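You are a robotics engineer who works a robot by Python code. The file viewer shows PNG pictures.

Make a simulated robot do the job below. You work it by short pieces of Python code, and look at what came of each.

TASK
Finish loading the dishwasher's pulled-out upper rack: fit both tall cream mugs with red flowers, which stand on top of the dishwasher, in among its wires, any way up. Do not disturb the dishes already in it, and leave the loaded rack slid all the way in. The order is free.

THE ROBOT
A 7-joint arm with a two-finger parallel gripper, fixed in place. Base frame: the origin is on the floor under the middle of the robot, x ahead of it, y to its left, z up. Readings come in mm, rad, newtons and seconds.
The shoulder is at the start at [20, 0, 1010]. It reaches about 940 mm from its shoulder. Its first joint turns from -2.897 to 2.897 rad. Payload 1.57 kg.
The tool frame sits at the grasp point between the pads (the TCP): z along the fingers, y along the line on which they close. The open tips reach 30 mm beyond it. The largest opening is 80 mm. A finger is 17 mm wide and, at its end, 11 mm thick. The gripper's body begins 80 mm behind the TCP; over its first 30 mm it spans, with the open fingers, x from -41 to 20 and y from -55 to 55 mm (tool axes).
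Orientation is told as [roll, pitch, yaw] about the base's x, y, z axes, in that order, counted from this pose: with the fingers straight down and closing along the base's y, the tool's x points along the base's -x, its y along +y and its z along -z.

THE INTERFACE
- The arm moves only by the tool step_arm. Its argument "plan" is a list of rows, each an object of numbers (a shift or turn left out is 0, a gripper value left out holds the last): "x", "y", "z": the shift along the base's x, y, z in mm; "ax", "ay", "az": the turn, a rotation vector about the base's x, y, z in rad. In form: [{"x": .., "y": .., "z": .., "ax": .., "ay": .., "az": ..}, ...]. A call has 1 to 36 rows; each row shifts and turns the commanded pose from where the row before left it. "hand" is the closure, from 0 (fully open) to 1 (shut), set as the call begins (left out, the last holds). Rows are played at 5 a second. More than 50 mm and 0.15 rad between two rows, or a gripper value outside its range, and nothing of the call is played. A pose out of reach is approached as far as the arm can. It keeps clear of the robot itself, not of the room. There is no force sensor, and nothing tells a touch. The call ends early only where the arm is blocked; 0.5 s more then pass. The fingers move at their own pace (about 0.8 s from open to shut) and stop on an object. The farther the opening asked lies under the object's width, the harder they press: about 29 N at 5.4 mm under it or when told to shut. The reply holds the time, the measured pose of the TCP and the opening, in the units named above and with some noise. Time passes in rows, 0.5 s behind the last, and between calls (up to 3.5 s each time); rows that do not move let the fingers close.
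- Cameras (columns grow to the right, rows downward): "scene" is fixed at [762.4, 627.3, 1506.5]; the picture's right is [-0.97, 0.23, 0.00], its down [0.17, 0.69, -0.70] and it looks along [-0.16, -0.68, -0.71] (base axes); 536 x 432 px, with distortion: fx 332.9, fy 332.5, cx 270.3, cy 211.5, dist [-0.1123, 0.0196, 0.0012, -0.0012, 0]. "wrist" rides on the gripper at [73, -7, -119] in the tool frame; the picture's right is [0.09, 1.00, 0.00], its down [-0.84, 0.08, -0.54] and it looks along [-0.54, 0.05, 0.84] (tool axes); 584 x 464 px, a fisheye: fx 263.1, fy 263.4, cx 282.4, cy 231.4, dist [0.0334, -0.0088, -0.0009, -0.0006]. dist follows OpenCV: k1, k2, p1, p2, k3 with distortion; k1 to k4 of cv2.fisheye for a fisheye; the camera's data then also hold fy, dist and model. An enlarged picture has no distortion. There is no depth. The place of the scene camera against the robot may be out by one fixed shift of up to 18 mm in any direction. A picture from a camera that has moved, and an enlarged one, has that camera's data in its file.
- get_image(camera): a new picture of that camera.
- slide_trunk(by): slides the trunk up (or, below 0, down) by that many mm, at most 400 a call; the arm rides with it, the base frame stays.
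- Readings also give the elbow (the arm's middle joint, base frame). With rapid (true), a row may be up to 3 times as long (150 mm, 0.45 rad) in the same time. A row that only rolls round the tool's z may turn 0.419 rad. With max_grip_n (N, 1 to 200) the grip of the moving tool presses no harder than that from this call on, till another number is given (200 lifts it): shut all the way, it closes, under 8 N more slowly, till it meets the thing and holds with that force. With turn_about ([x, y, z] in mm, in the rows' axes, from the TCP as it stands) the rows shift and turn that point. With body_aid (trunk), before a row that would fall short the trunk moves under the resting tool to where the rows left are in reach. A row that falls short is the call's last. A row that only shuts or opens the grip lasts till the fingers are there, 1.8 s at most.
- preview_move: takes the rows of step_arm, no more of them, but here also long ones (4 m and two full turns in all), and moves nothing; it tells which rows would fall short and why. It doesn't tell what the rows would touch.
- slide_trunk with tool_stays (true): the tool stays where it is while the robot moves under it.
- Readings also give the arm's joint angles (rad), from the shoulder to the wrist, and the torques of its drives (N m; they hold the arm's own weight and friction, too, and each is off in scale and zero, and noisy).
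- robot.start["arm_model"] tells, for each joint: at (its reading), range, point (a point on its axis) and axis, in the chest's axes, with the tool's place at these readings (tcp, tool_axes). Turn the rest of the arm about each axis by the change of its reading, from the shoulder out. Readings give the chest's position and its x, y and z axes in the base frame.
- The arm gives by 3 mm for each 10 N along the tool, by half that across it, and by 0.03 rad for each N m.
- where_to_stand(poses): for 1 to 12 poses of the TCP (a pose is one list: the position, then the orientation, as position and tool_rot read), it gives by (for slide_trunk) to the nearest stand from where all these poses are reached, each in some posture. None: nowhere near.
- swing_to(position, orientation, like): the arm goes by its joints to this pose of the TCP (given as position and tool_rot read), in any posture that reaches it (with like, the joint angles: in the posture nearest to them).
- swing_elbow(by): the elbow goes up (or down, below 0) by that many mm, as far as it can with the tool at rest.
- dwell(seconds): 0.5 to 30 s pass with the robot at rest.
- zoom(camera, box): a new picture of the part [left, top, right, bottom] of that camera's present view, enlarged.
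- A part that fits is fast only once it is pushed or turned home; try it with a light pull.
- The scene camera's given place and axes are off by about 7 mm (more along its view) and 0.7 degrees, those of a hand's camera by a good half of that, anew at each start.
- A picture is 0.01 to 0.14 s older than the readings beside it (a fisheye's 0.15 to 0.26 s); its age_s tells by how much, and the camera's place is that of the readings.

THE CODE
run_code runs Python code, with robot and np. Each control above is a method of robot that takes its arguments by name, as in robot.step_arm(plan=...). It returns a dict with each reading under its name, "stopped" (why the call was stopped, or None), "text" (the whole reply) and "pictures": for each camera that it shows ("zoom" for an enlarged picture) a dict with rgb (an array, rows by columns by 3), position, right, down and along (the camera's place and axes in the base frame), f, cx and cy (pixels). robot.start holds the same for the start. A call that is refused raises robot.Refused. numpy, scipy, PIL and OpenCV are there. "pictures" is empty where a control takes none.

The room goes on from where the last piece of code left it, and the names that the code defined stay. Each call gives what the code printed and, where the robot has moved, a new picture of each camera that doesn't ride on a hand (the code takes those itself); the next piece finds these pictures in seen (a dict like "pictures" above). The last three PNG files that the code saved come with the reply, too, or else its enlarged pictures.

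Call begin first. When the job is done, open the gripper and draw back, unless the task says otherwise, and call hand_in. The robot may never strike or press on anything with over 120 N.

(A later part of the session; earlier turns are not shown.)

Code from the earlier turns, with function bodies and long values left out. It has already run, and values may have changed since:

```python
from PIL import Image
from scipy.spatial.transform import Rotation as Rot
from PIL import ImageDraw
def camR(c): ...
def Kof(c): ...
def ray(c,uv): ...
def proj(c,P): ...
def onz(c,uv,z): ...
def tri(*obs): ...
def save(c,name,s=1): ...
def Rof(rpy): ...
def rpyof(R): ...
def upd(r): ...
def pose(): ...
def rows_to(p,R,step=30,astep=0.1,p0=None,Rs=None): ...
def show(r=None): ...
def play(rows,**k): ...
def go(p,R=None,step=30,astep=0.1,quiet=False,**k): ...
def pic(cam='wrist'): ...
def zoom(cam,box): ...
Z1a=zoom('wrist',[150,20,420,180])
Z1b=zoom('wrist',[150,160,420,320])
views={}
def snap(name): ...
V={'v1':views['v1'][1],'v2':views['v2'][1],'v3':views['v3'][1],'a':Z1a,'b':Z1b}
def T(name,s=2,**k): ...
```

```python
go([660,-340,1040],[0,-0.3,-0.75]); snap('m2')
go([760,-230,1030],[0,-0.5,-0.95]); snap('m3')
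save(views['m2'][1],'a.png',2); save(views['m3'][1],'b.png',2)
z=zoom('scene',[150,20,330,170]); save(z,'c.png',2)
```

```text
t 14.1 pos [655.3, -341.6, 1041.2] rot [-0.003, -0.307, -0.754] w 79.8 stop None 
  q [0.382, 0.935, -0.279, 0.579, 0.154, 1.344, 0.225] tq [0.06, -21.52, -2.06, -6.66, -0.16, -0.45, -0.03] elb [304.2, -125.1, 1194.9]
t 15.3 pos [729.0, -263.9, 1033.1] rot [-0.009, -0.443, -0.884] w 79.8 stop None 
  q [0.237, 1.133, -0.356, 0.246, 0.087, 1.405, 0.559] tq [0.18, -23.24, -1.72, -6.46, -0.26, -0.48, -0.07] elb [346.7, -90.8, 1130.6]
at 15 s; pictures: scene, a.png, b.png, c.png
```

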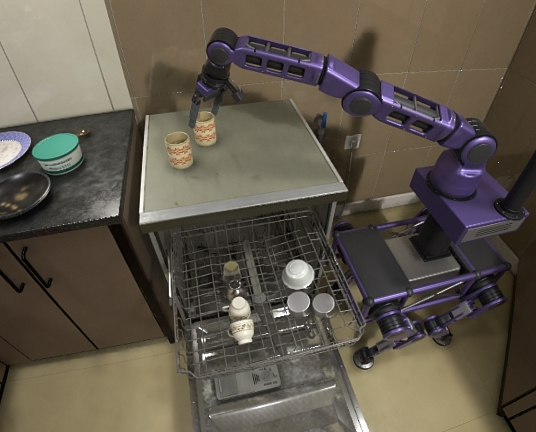

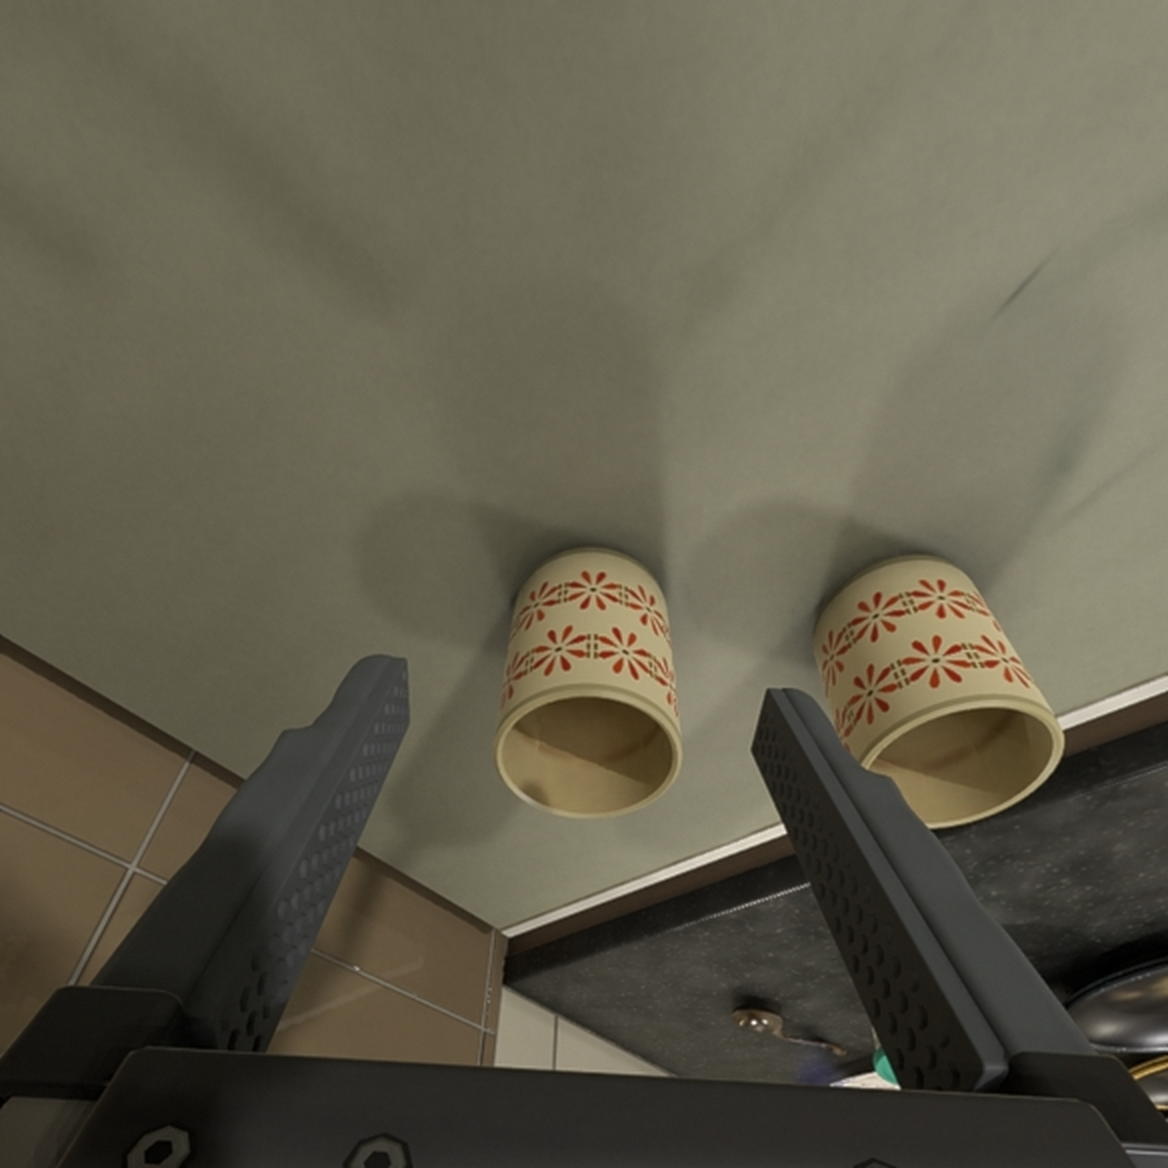

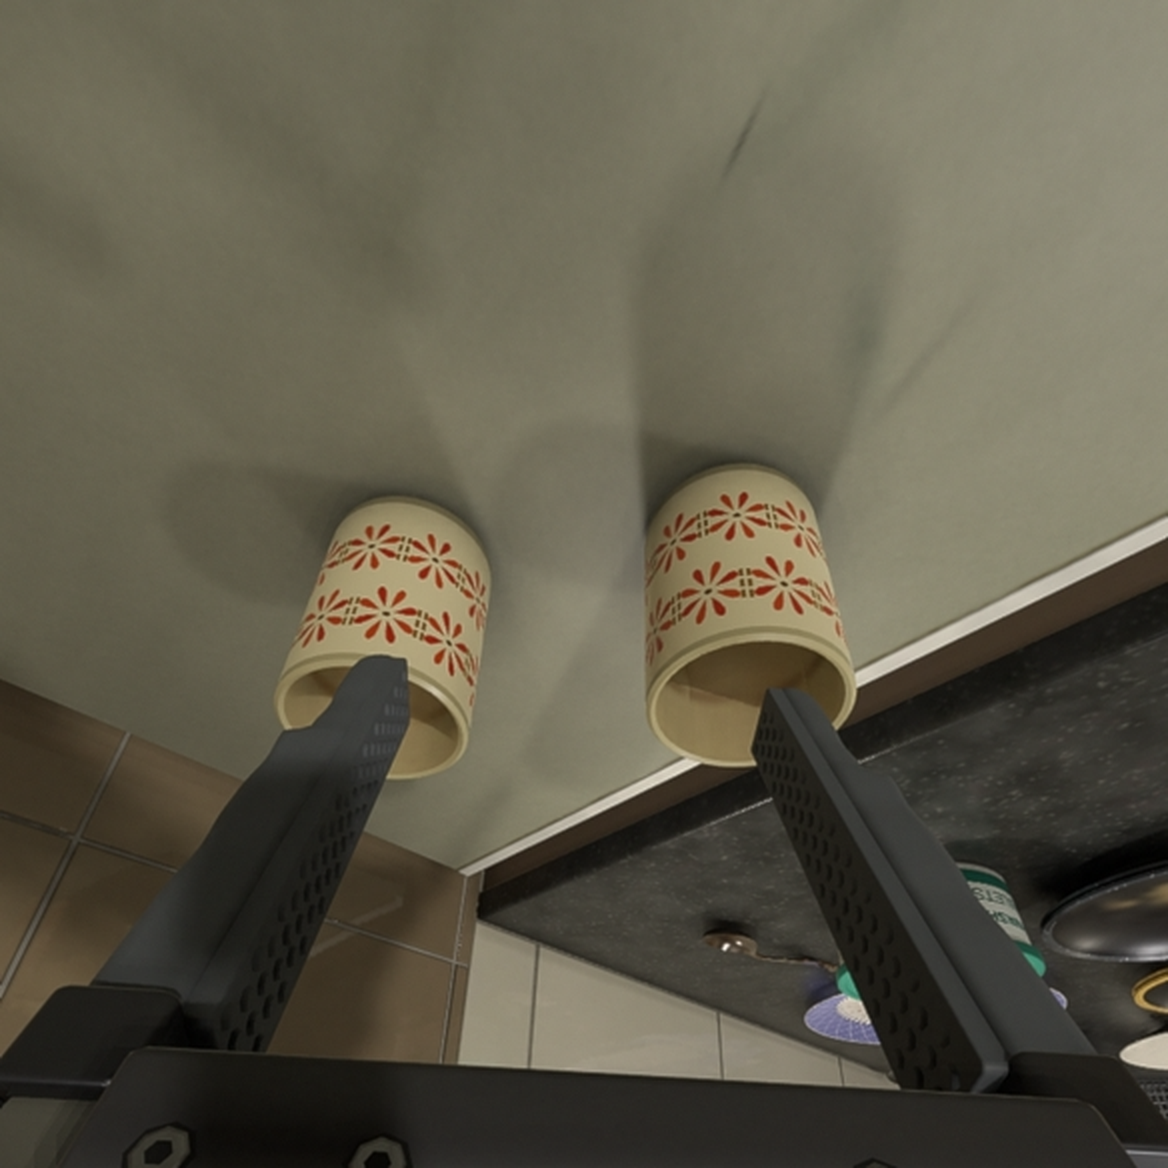

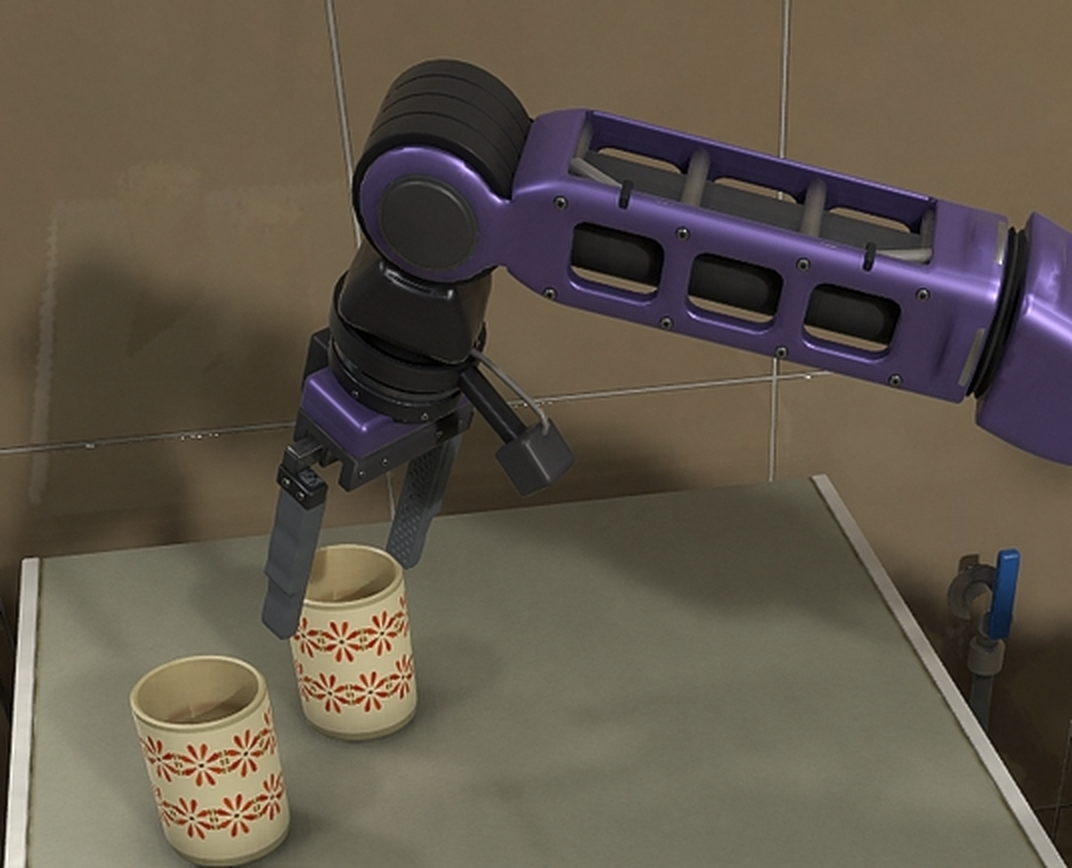

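```python
from scipy.optimize import least_squares
for n in ['m1','m2','m3']: V[n]=views[n][1]
def fitrim(obs,x0):
    def f(x):
        res=[]
        for n,pts in obs.items():
            P=onz(V[n],(np.array(pts,float)+.5)/2-.5,x[2]); res+=list(np.hypot(P[:,0]-x[0],P[:,1]-x[1])-x[3])
        return np.array(res)
    s=least_squares(f,x0); print(s.x.round(1),f(s.x).round(1)); return s.x
A=fitrim({'m2':[(495,752),(500,775),(530,803),(590,818),(650,802),(676,777),(683,752)],'m1':[(448,840),(435,863),(410,872),(385,874),(360,873)],'m3':[(274,700),(281,724),(400,779),(430,775),(458,760),(470,735)]},[747,-423,930,37])
B=fitrim({'m1':[(596,875),(610,895),(640,906),(680,911),(720,905),(748,890),(759,872)],'m2':[(1064,740),(1052,772),(1020,801),(980,819),(940,827)],'m3':[(646,708),(655,735),(685,758),(725,767),(750,766),(845,720),(857,690)]},[840,-325,930,37])
T('scratch1',m1=(802,478),m2=(1052,256),m3=(765,95))
T('scratch mid',m1=(775,497),m2=(1020,290),m3=(745,137))
T('flowerA',m2=(593,590),m3=(371,546))
T('flowerA2',m2=(626,652),m3=(385,613))
T('flowerB',m1=(669,791),m2=(935,660),m3=(707,591))
T('flowerB2',m1=(693,725),m2=(940,597),m3=(736,515))
def circ(c,r,z,n=60):
    a=np.linspace(0,2*np.pi,n); return np.c_[c[0]+r*np.cos(a),c[1]+r*np.sin(a),np.full(n,z)]
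def overlay(c,curves,name,s=2,crop=None):
    im=Image.fromarray(c['rgb']); im=im.resize((int(im.width*s),int(im.height*s)),Image.LANCZOS); d=ImageDraw.Draw(im)
    for k,P in enumerate(curves):
        uv=(proj(c,np.array(P,float).reshape(-1,3))+.5)*s-.5
        col=['cyan','magenta','lime','yellow','red','blue'][k%6]
        if len(uv)==1: d.ellipse([uv[0,0]-3,uv[0,1]-3,uv[0,0]+3,uv[0,1]+3],outline=col)
        else: d.line([tuple(u) for u in uv],fill=col,width=1)
    if crop: im=im.crop(crop)
    im.save(name)
cur=[circ(A,A[3],A[2]),circ(B,B[3],B[2]),circ(A,A[3],835),circ(B,B[3],835)]
overlay(V['m1'],cur,'a.png',3,(350,850,1250,1450)); overlay(V['m2'],cur,'b.png',3,(700,750,1700,1300)); overlay(V['m3'],cur,'c.png',3,(350,650,1350,1250))
```

```text
[ 742.  -403.4  941.3   38.5] [ 1.   1.   0.  -0.5 -1.4 -1.  -0.2  0.1 -0.5  0.3  1.   2.4 -0.3 -1.7 -1.8 -1.2  0.2  2.6]
[ 834.3 -285.3  942.6   37.9] [ 3.4  2.2  1.   1.9 -0.1 -3.  -2.1  0.4  0.1  0.8  0.6  0.2 -0.7 -2.3 -2.4 -1.8 -1.8  1.   2.6]
scratch1 [ 720.7 -192.4  839.4] [1.9 1.2 1.5]
scratch mid [ 724.8 -202.6  838.6] [2.8 0.9 2.5]
flowerA [ 713.9 -381.8  870.8] [0.2 0.2]
flowerA2 [ 723.5 -371.8  911.2] [0.5 0.5]
flowerB [ 797.5 -275.2  915.3] [2.6 0.3 2.3]
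flowerB2 [ 803.4 -263.6  876.9] [2.8 0.7 2.4]
at 15 s; pictures: a.png, b.png, c.png
```

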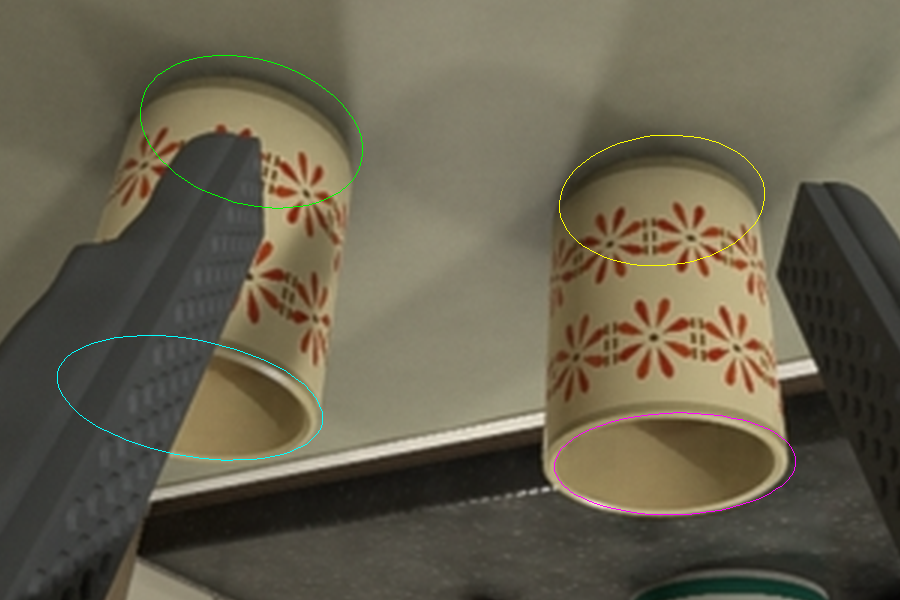

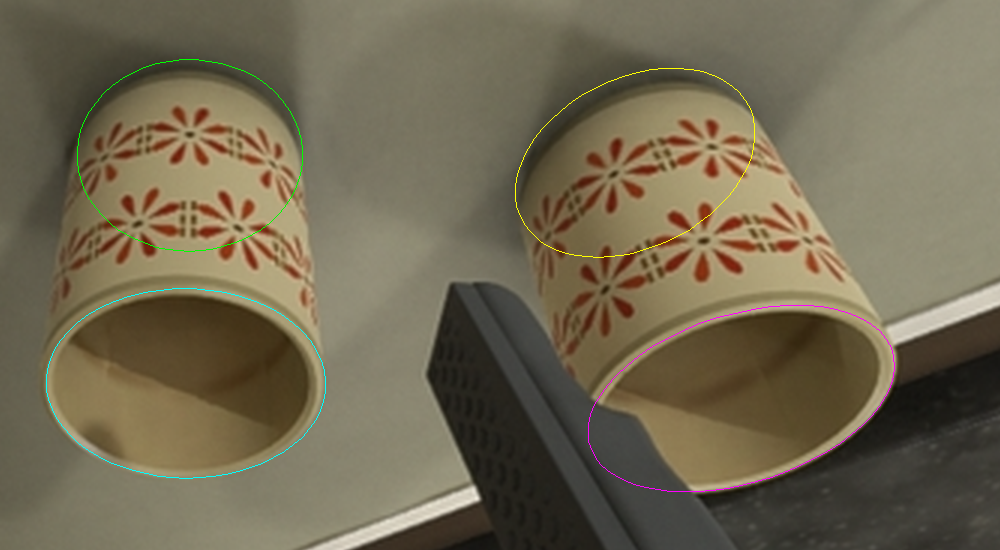

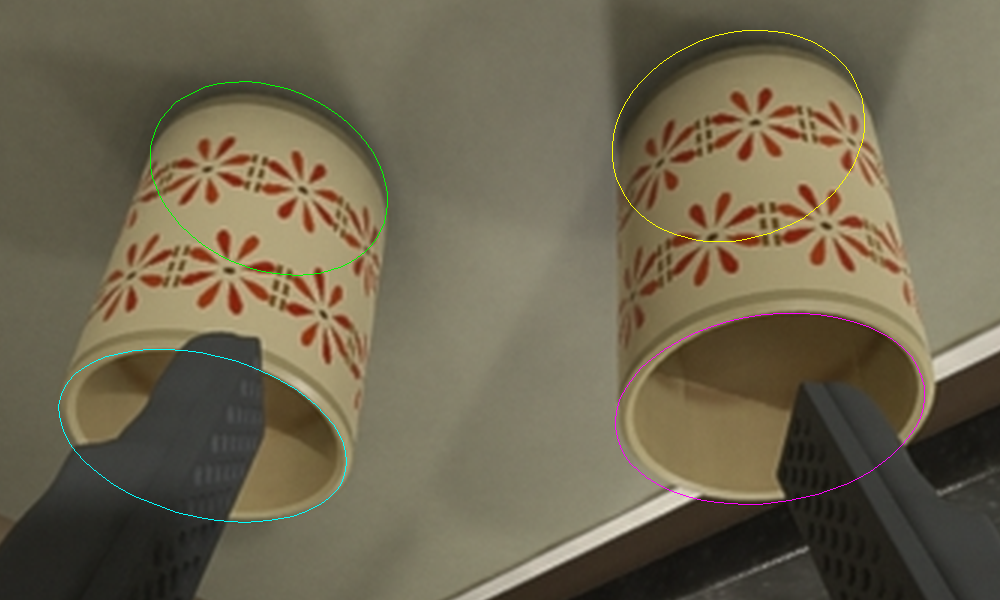

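```python
r=upd(robot.dwell(seconds=0.5)); show(r)
rr=robot.get_image(camera='wrist'); print(rr.keys()); w=rr['pictures']['wrist']
p,R=pose()
print((w['position']-p)@R, camR(w)@R)
z=V['m3']
def totool(c,p,R):
    d=dict(c); d['position']=(c['position']-p)@R
    for k in ['right','down','along']: d[k]=c[k]@R
    return d
z4=zoom('wrist',[130,30,440,340]); V['m4']=z4
zt=totool(z4,p,R); print({k:v for k,v in zt.items() if k!='rgb'})
for uv,y in [((407,658),-39.9),((410,722),-39.9),((766,690),39.9),((751,749),39.9)]:
    d=ray(zt,(np.array(uv)+.5)/2-.5); t=(y-zt['position'][1])/d[1]; t2=(30-zt['position'][2])/d[2]
    print(uv,(zt['position']+t*d).round(1),(zt['position']+t2*d).round(1))
print(z4['position']-z['position'], np.abs(z4['rgb'].astype(int)-z['rgb']).mean())
zf=zoom('wrist',[185,155,385,260]); save(zf,'a.png',2)
save(z4,'b.png',2)
```

```text
t 15.8 pos [728.8, -264.4, 1033.2] rot [-0.007, -0.441, -0.884] w 79.8 stop None 
  q [0.237, 1.133, -0.356, 0.248, 0.089, 1.405, 0.557] tq [-0.22, -23.64, -1.33, -6.13, -0.15, -0.55, -0.12] elb [346.7, -90.8, 1130.6]
dict_keys(['stopped', 'text', 'taken', 'pictures'])
[  71.605   -5.499 -118.687] [[ 0.092  0.996  0.001]
 [-0.837  0.078 -0.542]
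 [-0.539  0.049  0.841]]
{'position': array([  71.605,   -5.499, -118.687]), 'right': array([0.092, 0.996, 0.001]), 'down': array([-0.837,  0.078, -0.542]), 'along': array([-0.539,  0.049,  0.841]), 'f': 345.9, 'cx': 285.3, 'cy': 397.0, 'age_s': 0.211}
(407, 658) [  4.2 -39.9  42.4] [  9.4 -37.3  30. ]
(410, 722) [-13.7 -39.9  43.1] [ -6.8 -37.1  30. ]
(766, 690) [16.4 39.9 13. ] [ 9.2 45.7 30. ]
(751, 749) [ 2.6 39.9 12.6] [-6.5 45.9 30. ]
[ 2.7 -1.7 -0.9] 10.216281197222743
at 16 s; pictures: scene, a.png, b.png
```

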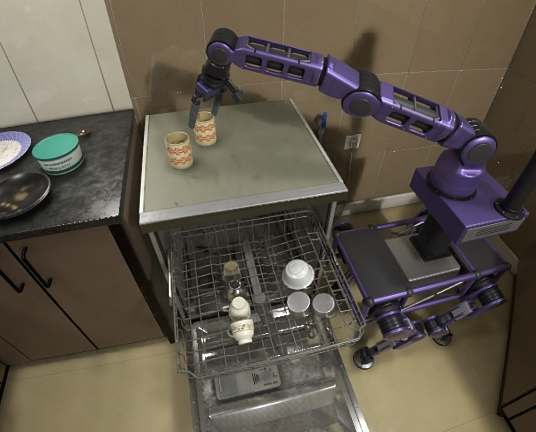

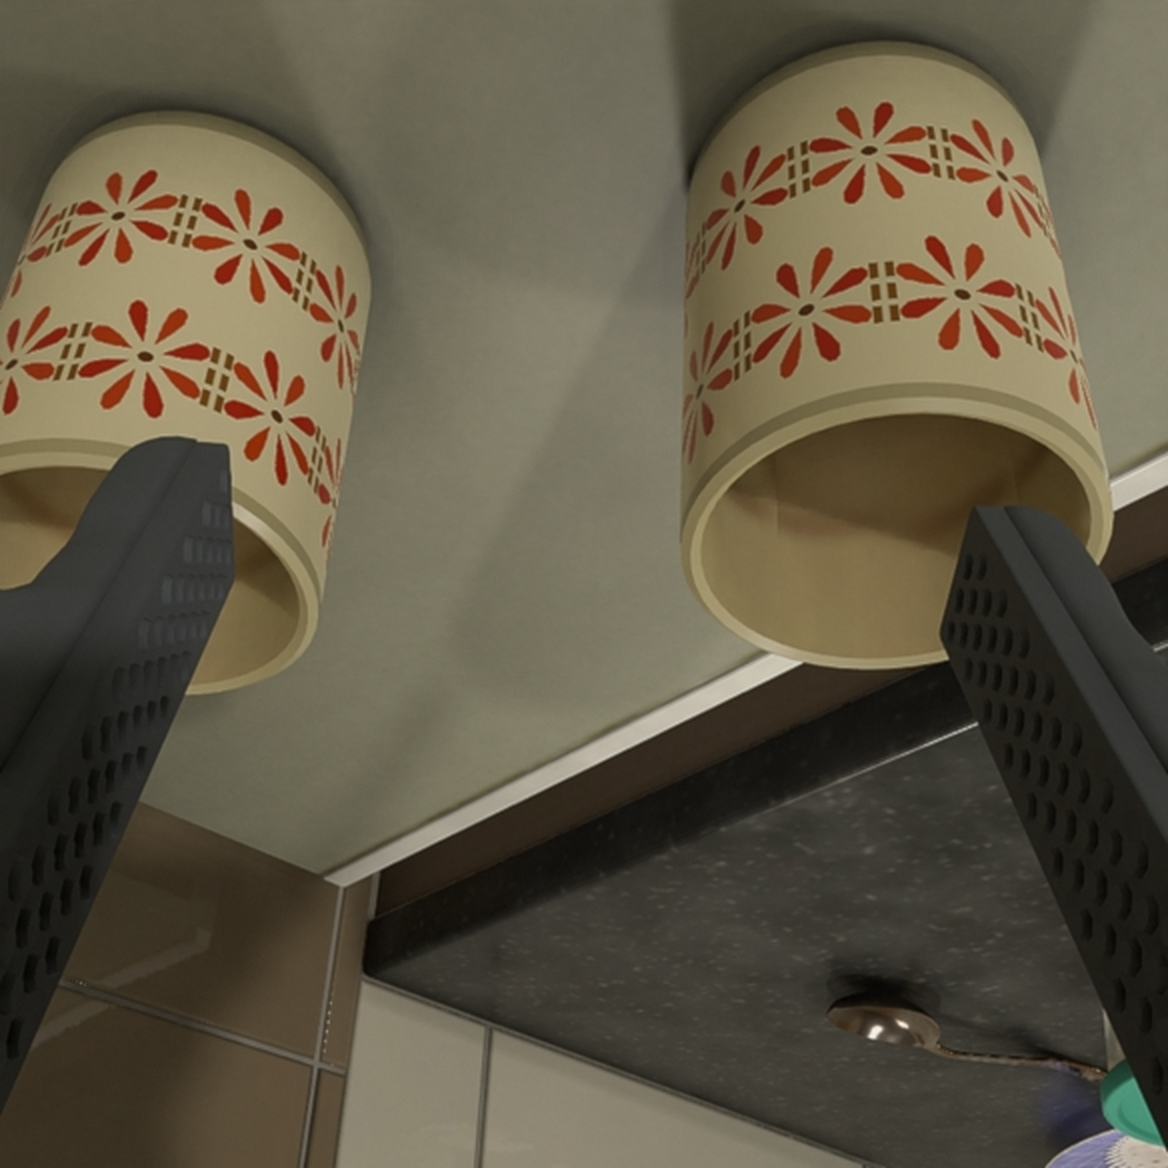

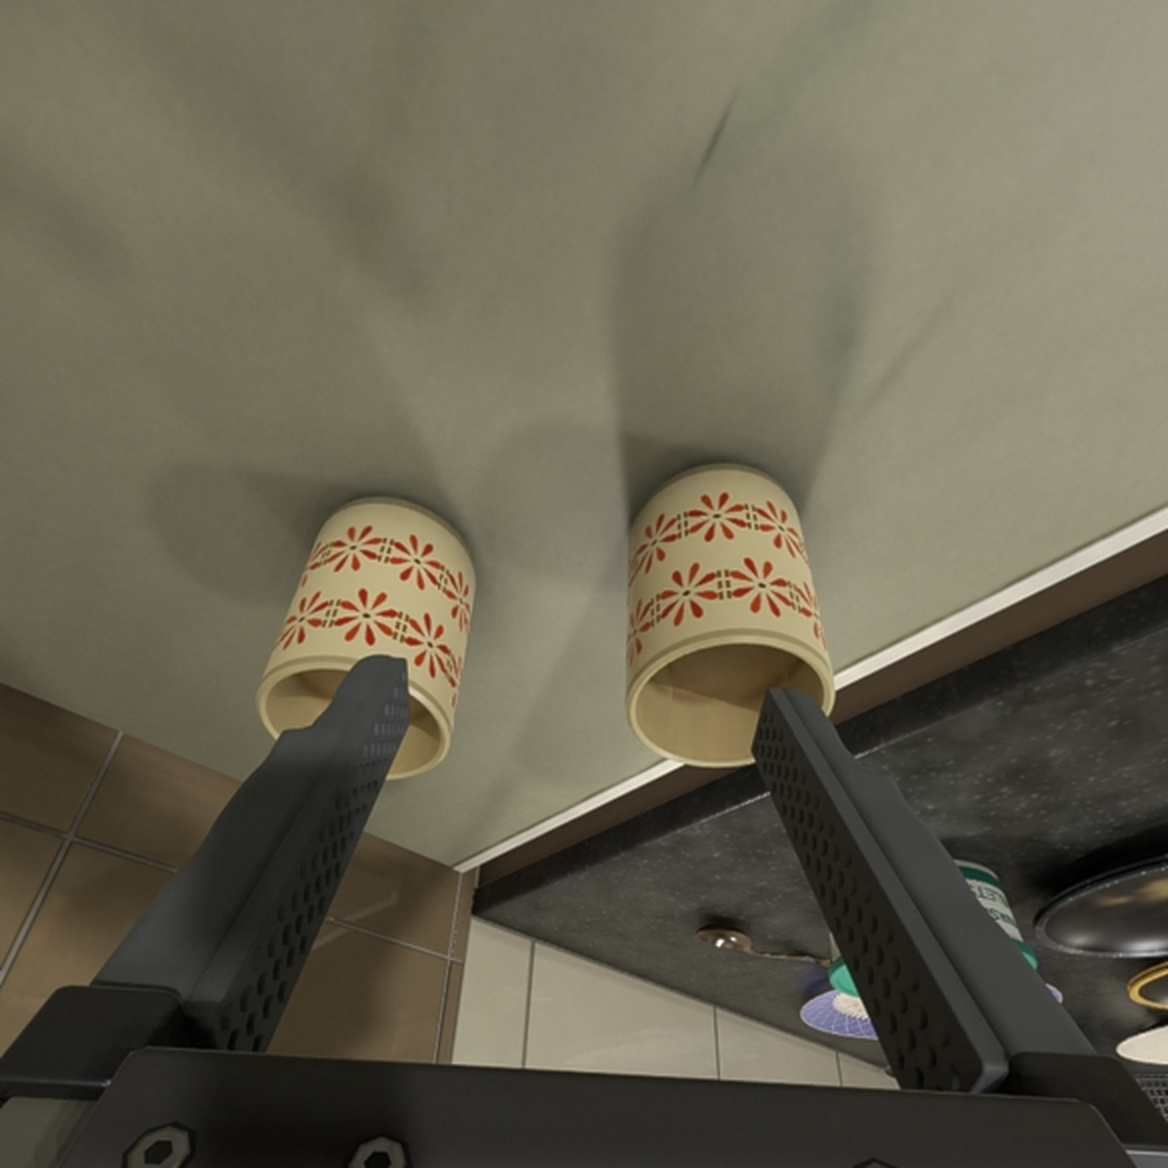

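```python
for i in range(5):
    r=upd(robot.dwell(seconds=0.5)); w=pic(); w2=pic(); p,R=pose()
    print(p,r['tool_rot'],w['position'],w2['position'],((w['position']-p)@R).round(1),w['along'],w2['along'])
```

```text
[ 729.2 -263.7 1033.2] [-0.006, -0.441, -0.884] [ 651.9 -178.2 1110.1] [ 651.9 -178.2 1110.1] [  71.3   -6.3 -118.6] [ 0.571 -0.627 -0.53 ] [ 0.571 -0.627 -0.53 ]
[ 729.2 -263.7 1033.2] [-0.006, -0.441, -0.884] [ 651.9 -178.2 1110. ] [ 651.9 -178.2 1110. ] [  71.3   -6.3 -118.6] [ 0.571 -0.627 -0.53 ] [ 0.571 -0.627 -0.53 ]
[ 729.2 -263.7 1033.2] [-0.007, -0.441, -0.884] [ 651.9 -178.2 1110. ] [ 651.9 -178.2 1110. ] [  71.3   -6.4 -118.6] [ 0.571 -0.627 -0.53 ] [ 0.571 -0.627 -0.53 ]
[ 729.2 -263.7 1033.2] [-0.007, -0.441, -0.884] [ 651.9 -178.2 1110. ] [ 651.9 -178.2 1110. ] [  71.3   -6.4 -118.6] [ 0.571 -0.627 -0.53 ] [ 0.571 -0.627 -0.53 ]
[ 729.2 -263.7 1033.2] [-0.006, -0.441, -0.884] [ 651.9 -178.2 1110. ] [ 651.9 -178.2 1110. ] [  71.3   -6.3 -118.6] [ 0.571 -0.627 -0.53 ] [ 0.571 -0.627 -0.53 ]
at 18 s; pictures: scene
```

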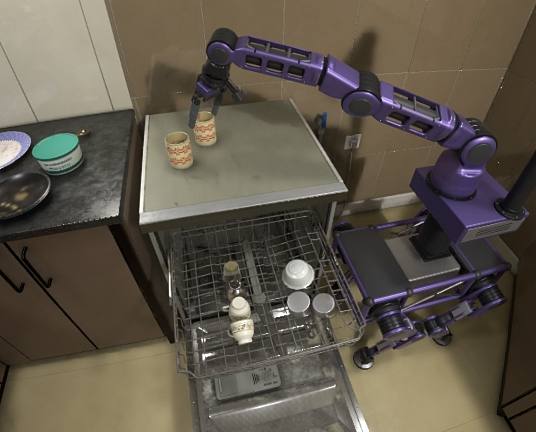

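```python
PO={}
def snap(name,box=[130,30,440,340],dw=0.7):
    upd(robot.dwell(seconds=dw)); w=pic(); z=zoom('wrist',box); views[name]=(w,z); V[name]=z; PO[name]=pose(); return w,z
snap('n0')
for P,yaw in [([834,-285,918],-0.337),([742,-403,918],-0.509)]:
    print(robot.where_to_stand(poses=[P+[0,-0.785,yaw]])['text'])
for P,yaw in [([830,200,632],0),([830,200,632],0.1),([830,80,632],0),([830,20,632],0)]:
    print(robot.where_to_stand(poses=[P+[0,-0.785,yaw]])['text'])
go([680,-240,1020],[0,-0.6,-0.4]); snap('n1')
go([640,-350,1010],[0,-0.6,-0.3]); snap('n2')
go([700,-150,1000],[0,-0.6,-0.9]); snap('n3')
save(V['n1'],'a.png',2);save(V['n2'],'b.png',2);save(V['n3'],'c.png',2)
```

```text
by: None
by: 0.0
by: None
by: None
by: None
by: None
t 20.8 pos [680.0, -240.7, 1020.7] rot [-0.007, -0.599, -0.399] w 79.8 stop None 
  q [0.223, 0.606, -0.182, 1.302, 0.105, 0.644, -0.002] tq [-0.09, -18.28, -1.36, -7.39, 0.08, -0.64, -0.02] elb [248.5, -55.6, 1285.7]
t 22.7 pos [638.6, -350.0, 1009.9] rot [0.009, -0.604, -0.308] w 79.8 stop None 
  q [0.564, 0.644, 0.002, 1.262, 0.246, 0.665, -0.408] tq [-0.4, -18.66, -0.85, -7.48, 0.06, -0.6, -0.03] elb [226.4, -132.0, 1276.4]
t 25.2 pos [700.0, -150.3, 1002.8] rot [0.003, -0.602, -0.9] w 79.8 stop None 
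  q [-0.227, 0.763, -0.564, 1.183, -0.044, 0.831, 0.806] tq [0.0, -18.94, -3.28, -6.82, -0.16, -0.5, -0.11] elb [290.4, 43.5, 1247.5]
at 26 s; pictures: scene, a.png, b.png, c.png
```

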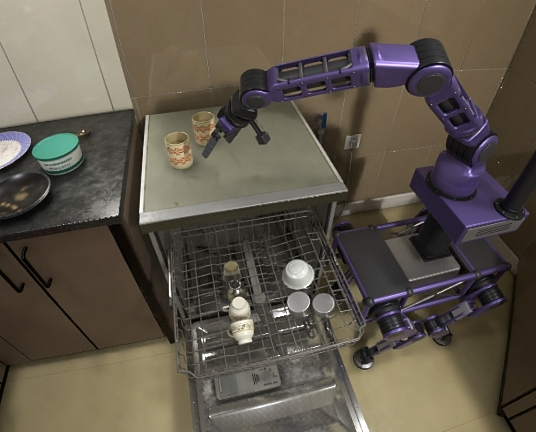

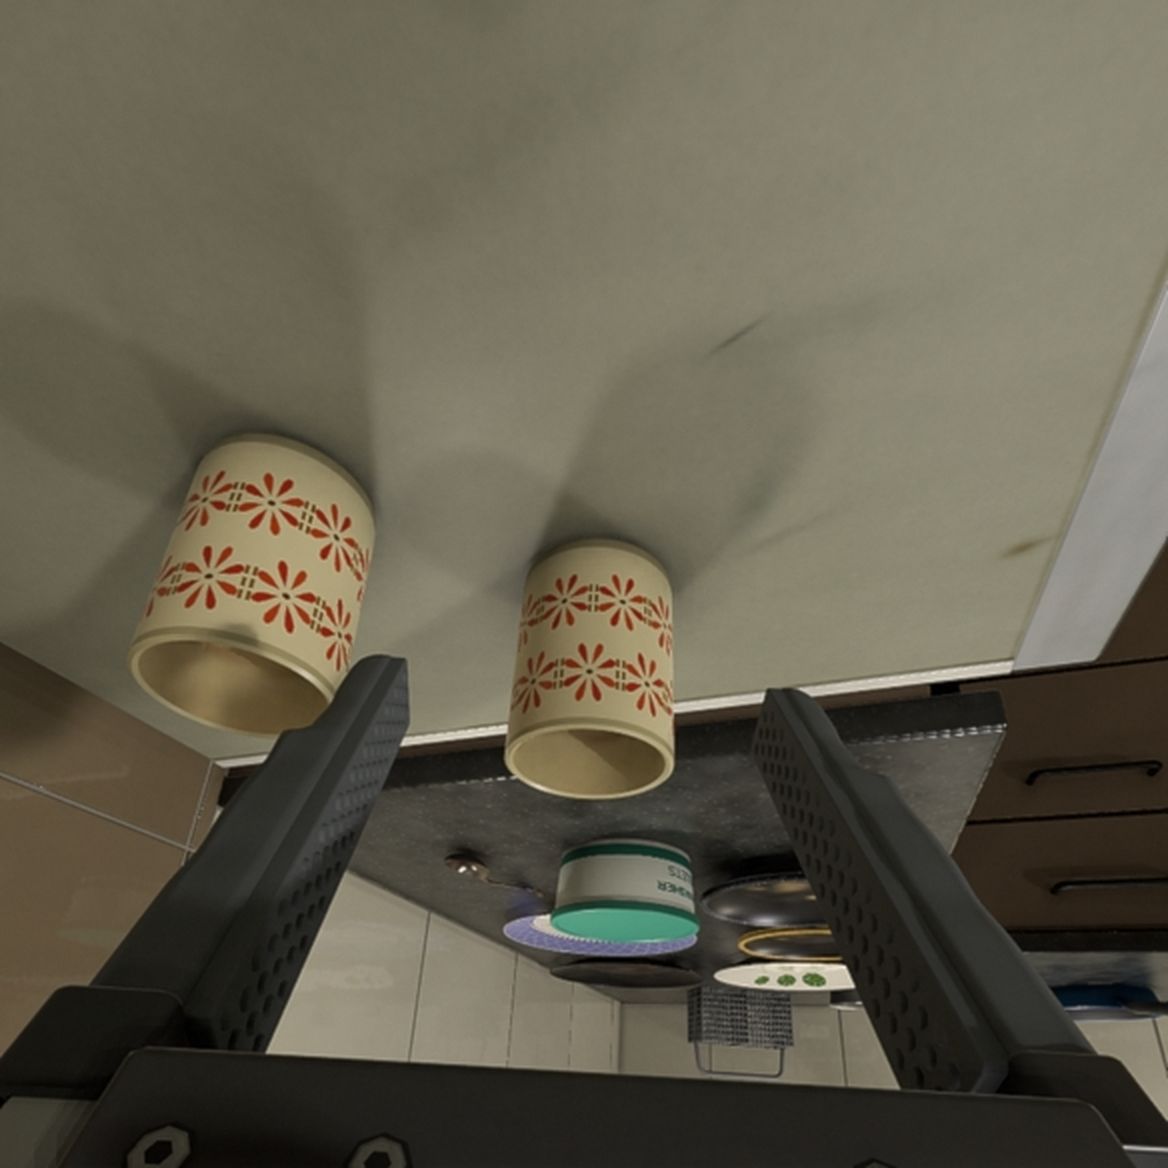

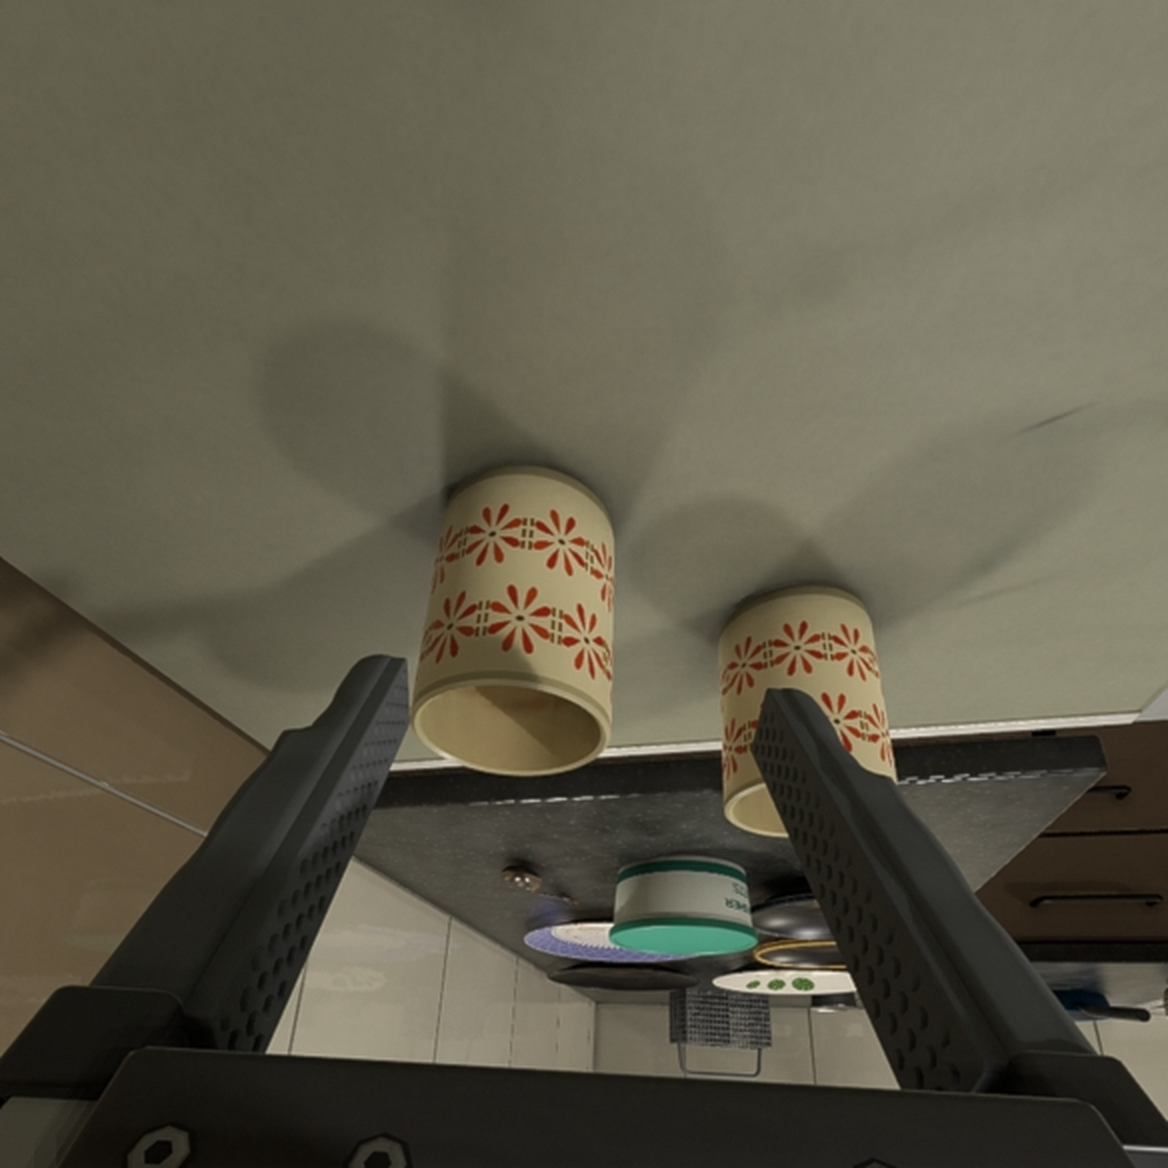

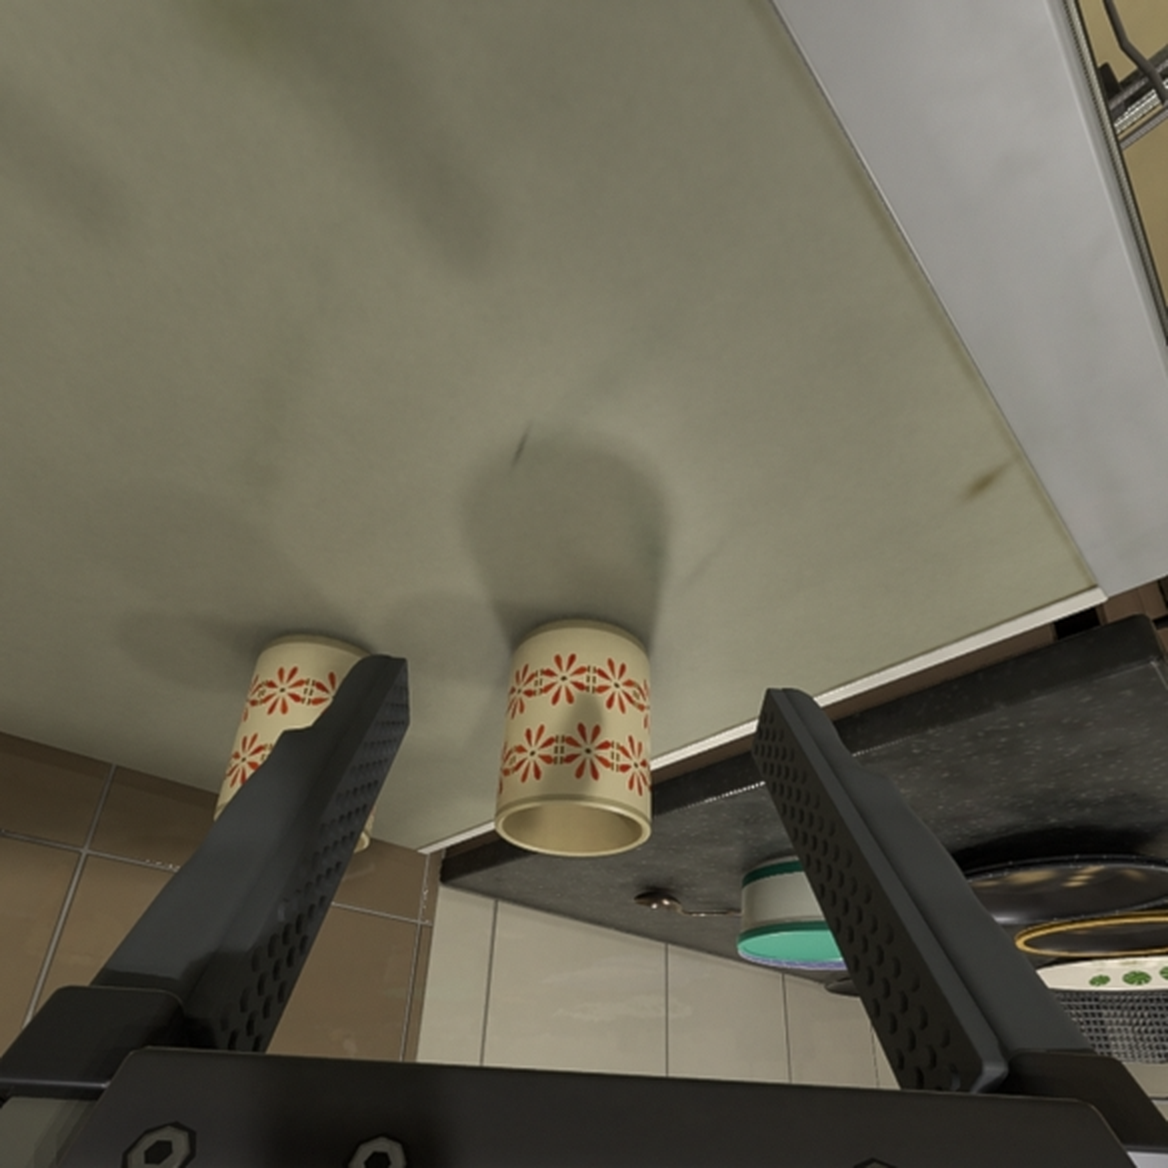

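```python
F=[]
F.append(T('B up1',n1=(589,671),n2=(838,720),n3=(532,753),n0=(687,592)))
F.append(T('B up2',n1=(647,684),n3=(588,751),n0=(762,585)))
F.append(T('B lo1',n1=(622,602),n2=(853,652),n3=(564,678),n0=(716,515)))
F.append(T('B lo2',n1=(565,601),n2=(797,648),n3=(522,690),n0=(655,543)))
F.append(T('A lo1',n1=(271,503),n2=(562,541),n3=(283,690),n0=(356,547)))
F.append(T('A up1',n1=(286,596),n2=(586,640),n0=(365,615)))
F.append(T('A up2',n1=(208,576),n2=(519,617),n3=(244,760),n0=(302,619)))
T('scratch',n1=(742,333),n2=(1055,419),n3=(521,446),n0=(715,138))
T('stain',n1=(1022,548),n3=(985,481))
A=fitrim({'n1':[(129,660),(140,688),(180,716),(230,731),(270,735)],'n2':[(411,720),(425,746),(470,768),(520,776),(570,770),(600,752),(612,725)],'n0':[(256,704),(263,727),(400,778),(430,767),(452,735)]},[747,-423,930,37])
B=fitrim({'n1':[(504,757),(520,780),(555,794),(595,799),(640,793),(665,780),(675,761)],'n3':[(495,823),(510,843),(540,853),(575,857),(615,853),(640,843),(652,826)],'n0':[(626,708),(637,738),(670,760),(710,767),(745,765),(834,695)],'n2':[(723,808),(735,826),(760,835),(780,837)]},[840,-325,930,37])
cur=[circ(A,A[3],A[2]),circ(B,B[3],B[2]),circ(A,A[3],842),circ(B,B[3],842)]
overlay(V['n1'],cur,'a.png',3,(150,600,1100,1250)); overlay(V['n2'],cur,'b.png',3,(550,650,1450,1300)); overlay(V['n0'],cur,'c.png',3,(350,650,1350,1250))
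for P,rp in [([834,-285,918],[0,-0.785,-0.337]),([834,-285,918],[0,-0.85,-0.337]),([830,200,632],[0,-0.785,0]),([830,200,632],[0,-0.85,0.1]),([830,80,632],[0,-0.785,0])]:
    print(P,rp,robot.preview_move(plan=rows_to(P,Rof(rp)))['text'])
```

```text
B up1 [ 787.1 -274.8  923.1] [1.4 1.7 1.5 1.2]
B up2 [ 803.2 -255.2  922.9] [1.5 1.2 0.5]
B lo1 [ 793.7 -264.   885.5] [1.3 1.3 1.4 0.8]
B lo2 [ 788.  -288.1  884.6] [1.4 1.3 1.3 1. ]
A lo1 [ 706.5 -375.9  884.3] [1.8 1.8 1.7 1.9]
A up1 [ 715.6 -367.4  921.4] [1.1 1.1 1.2]
A up2 [ 699.7 -387.3  921.8] [1.6 1.6 1.8 1.4]
scratch [ 716.8 -205.2  849.1] [2.3 1.7 1.8 2.2]
stain [848.  -96.6 848.2] [1.2 1.2]
[ 734.8 -399.1  946.    38. ] [ 0.2  1.8  3.  -0.2 -3.7 -1.3 -0.7 -0.   0.8  0.  -1.2  1.5 -1.7 -0.3  1.1 -0.1  0.8]
[ 821.  -284.9  949.4   36.8] [ 1.  -1.3 -2.6 -2.7 -2.8 -1.8  1.2 -1.8  0.9  3.3  4.5  2.5  0.8  2.7 -1.5 -1.1  0.1  0.6  1.2  0.4  2.1 -1.2 -1.7 -2.7]
[834, -285, 918] [0, -0.785, -0.337] every row is in reach
[834, -285, 918] [0, -0.85, -0.337] every row is in reach
[830, 200, 632] [0, -0.785, 0] every row is in reach
[830, 200, 632] [0, -0.85, 0.1] every row is in reach
[830, 80, 632] [0, -0.785, 0] every row is in reach
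at 26 s; pictures: scene, a.png, b.png, c.png
```

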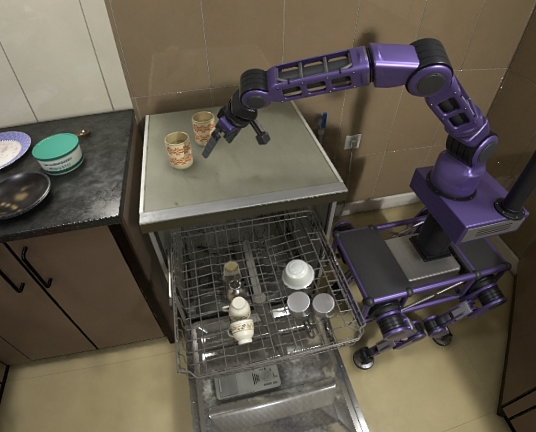

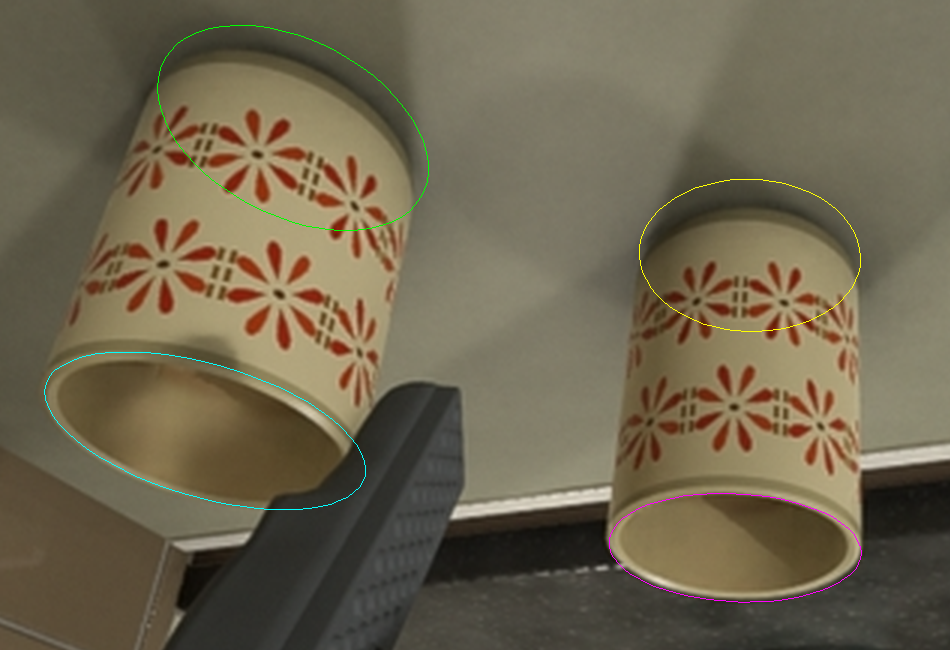

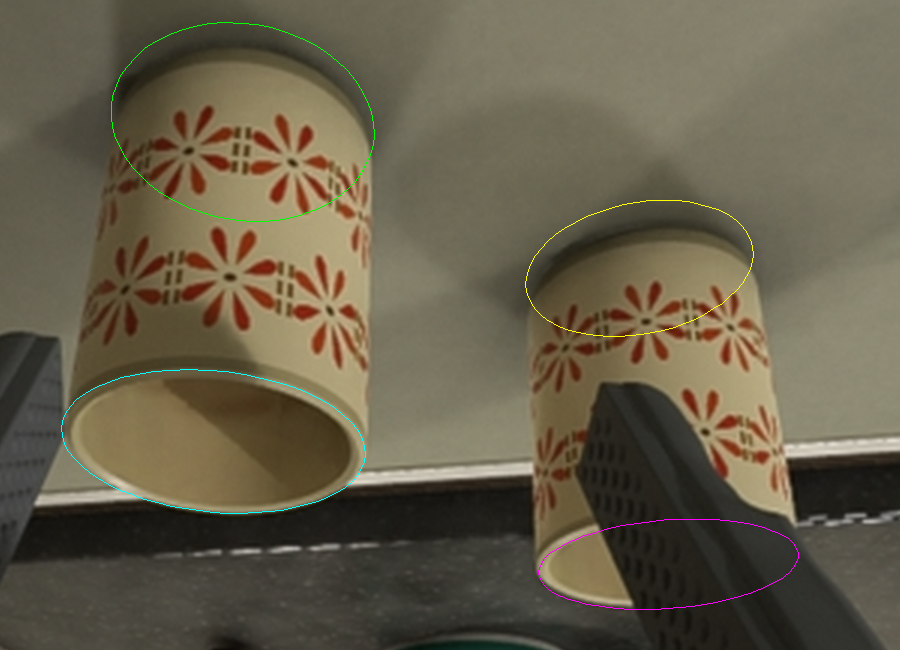

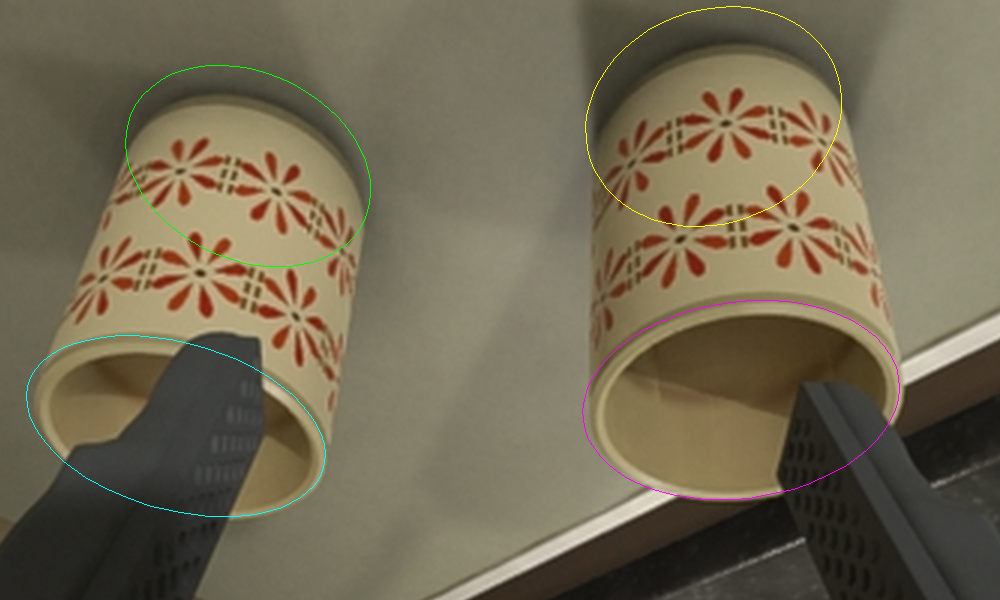

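```python
for n in PO:
    p,R=PO[n]; print(n,((V[n]['position']-p)@R).round(1), Rot.from_matrix((camR(V[n])@R)@(camR(V['n0'])@PO['n0'][1]).T).as_rotvec().round(4))
TR=[dict(n1=(589,671),n2=(838,720),n3=(532,753),n0=(687,592)),
dict(n1=(647,684),n3=(588,751),n0=(762,585)),
dict(n1=(622,602),n2=(853,652),n3=(564,678),n0=(716,515)),
dict(n1=(565,601),n2=(797,648),n3=(522,690),n0=(655,543)),
dict(n1=(271,503),n2=(562,541),n3=(283,690),n0=(356,547)),
dict(n1=(286,596),n2=(586,640),n0=(365,615)),
dict(n1=(208,576),n2=(519,617),n3=(244,760),n0=(302,619)),
dict(n1=(742,333),n2=(1055,419),n3=(521,446),n0=(715,138)),
dict(n1=(1022,548),n3=(985,481)),
dict(n1=(762,980),n2=(753,985),n3=(1100,979)),
dict(n1=(787,979),n2=(777,984),n3=(1137,977)),
dict(n1=(1013,661),n3=(1098,589)),
dict(n0=(71,836),n3=(84,851)),
dict(n0=(121,733),n3=(114,765)),
dict(n0=(528,940),n3=(497,900)),
dict(n0=(715,1007),n3=(666,944),n1=(428,911),n2=(451,916)),
dict(n1=(205,499),n2=(492,534)),
dict(n1=(337,537),n0=(417,561)),
dict(n3=(615,684),n0=(777,527)),
dict(n1=(1007,726),n2=(1107,770)),
]
def corr(c,x):
    R=camR(c); d=dict(c); R2=Rot.from_rotvec(x[3:6]).as_matrix()@R
    d['position']=c['position']+x[:3]@R; d['right'],d['down'],d['along']=R2; return d
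ztn=dict(V['n0']); ztn['position']=np.array([73,-7,-119.]); RR=camR(V['n0'])@PO['n0'][1]; ztn['right'],ztn['down'],ztn['along']=RR
h=lambda uv:(np.array(uv,float)+.5)/2-.5
def resid(x,verbose=False):
    res=[]; C={}
    names=sorted({n for t in TR for n in t})
    for i,n in enumerate(names):
        C[n]=corr(V[n],x[:6]+x[8+6*i:14+6*i])
    for t in TR:
        p,e=tri(*[(C[n],h(uv)) for n,uv in t.items()])
        rr=np.concatenate([proj(C[n],p)-h(uv) for n,uv in t.items()]); res+=list(rr/0.5)
        if verbose: print(p.round(1),np.abs(rr).max().round(2))
    ct=corr(ztn,x[:6]); zt_,wx=x[6],x[7]
    for uv,P in [((407,658),(wx,-40,zt_)),((410,722),(-wx,-40,zt_)),((766,690),(wx,40,zt_)),((751,749),(-wx,40,zt_))]:
        rr=proj(ct,np.array(P))-h(uv); res+=list(rr/1.0)
        if verbose: print('finger',rr)
    res+=list(x[:3]/3)+list(x[3:6]/0.005)+[(zt_-30)/1.0,(wx-8)/1.]
    e=x[8:].reshape(-1,6); res+=list((e[:,:3]/0.5).ravel())+list((e[:,3:]/0.001).ravel())
    return np.array(res)
x0=np.zeros(8+24); x0[6]=30;x0[7]=8
s=least_squares(resid,x0,loss='soft_l1',x_scale=np.r_[[1]*3,[.002]*3,1,1,np.tile([1,1,1,.002,.002,.002],4)]); resid(s.x,True); print(s.x[:8],s.x[8:].reshape(-1,6),s.cost)
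HE=s.x[:6].copy(); print(corr(ztn,HE)['position'])
```

```text
n0 [  71.3   -6.3 -118.6] [0. 0. 0.]
n1 [  73.2   -7.1 -120.5] [ 0.001 -0.001 -0.002]
n2 [  72.4   -6.8 -119.8] [-0.    -0.002 -0.003]
n3 [  72.2   -5.9 -120. ] [ 0.002  0.001 -0.003]
[ 788.  -279.3  923.1] 0.58
[ 803.1 -259.3  923.3] 0.35
[ 794.4 -268.5  886.1] 0.5
[ 788.6 -292.3  885.2] 0.4
[ 707.5 -378.2  885.6] 0.6
[ 716.  -369.4  923.4] 0.59
[ 700.7 -389.3  922.6] 0.26
[ 718.4 -209.9  850.8] 1.4
[ 849.7 -103.1  848.5] 0.18
[1891.6 -303.2  874.4] 0.35
[1893.6 -259.8  872.8] 0.27
[939.4 -89.4 851.2] 0.46
[ 684.3 -708.7  904.1] 0.35
[ 680.4 -659.8  846. ] 0.85
[1096.9 -726.3  853.1] 0.95
[1384.6 -702.7  861.6] 0.68
[ 699.3 -401.8  885.5] 0.16
[ 728.  -364.6  886.9] 0.2
[ 814.5 -255.4  885.4] 0.19
[1004.   -81.1  857.4] 0.22
finger [0.486 0.416]
finger [ 0.21  -0.047]
finger [-0.058 -0.291]
finger [-0.417  0.26 ]
[-2.547  1.93   6.877 -0.004  0.002 -0.002 29.784  7.737] [[ 0.182  0.038 -3.384 -0.     0.001 -0.   ]
 [-0.349  0.006  0.479  0.001 -0.    -0.   ]
 [-0.007  0.2   -0.077  0.     0.     0.   ]
 [-0.056 -0.504  0.134 -0.001 -0.001  0.   ]] 32.109354739975394
[  67.439   -9.05  -114.269]
at 26 s; pictures: none, as the robot has not moved
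```

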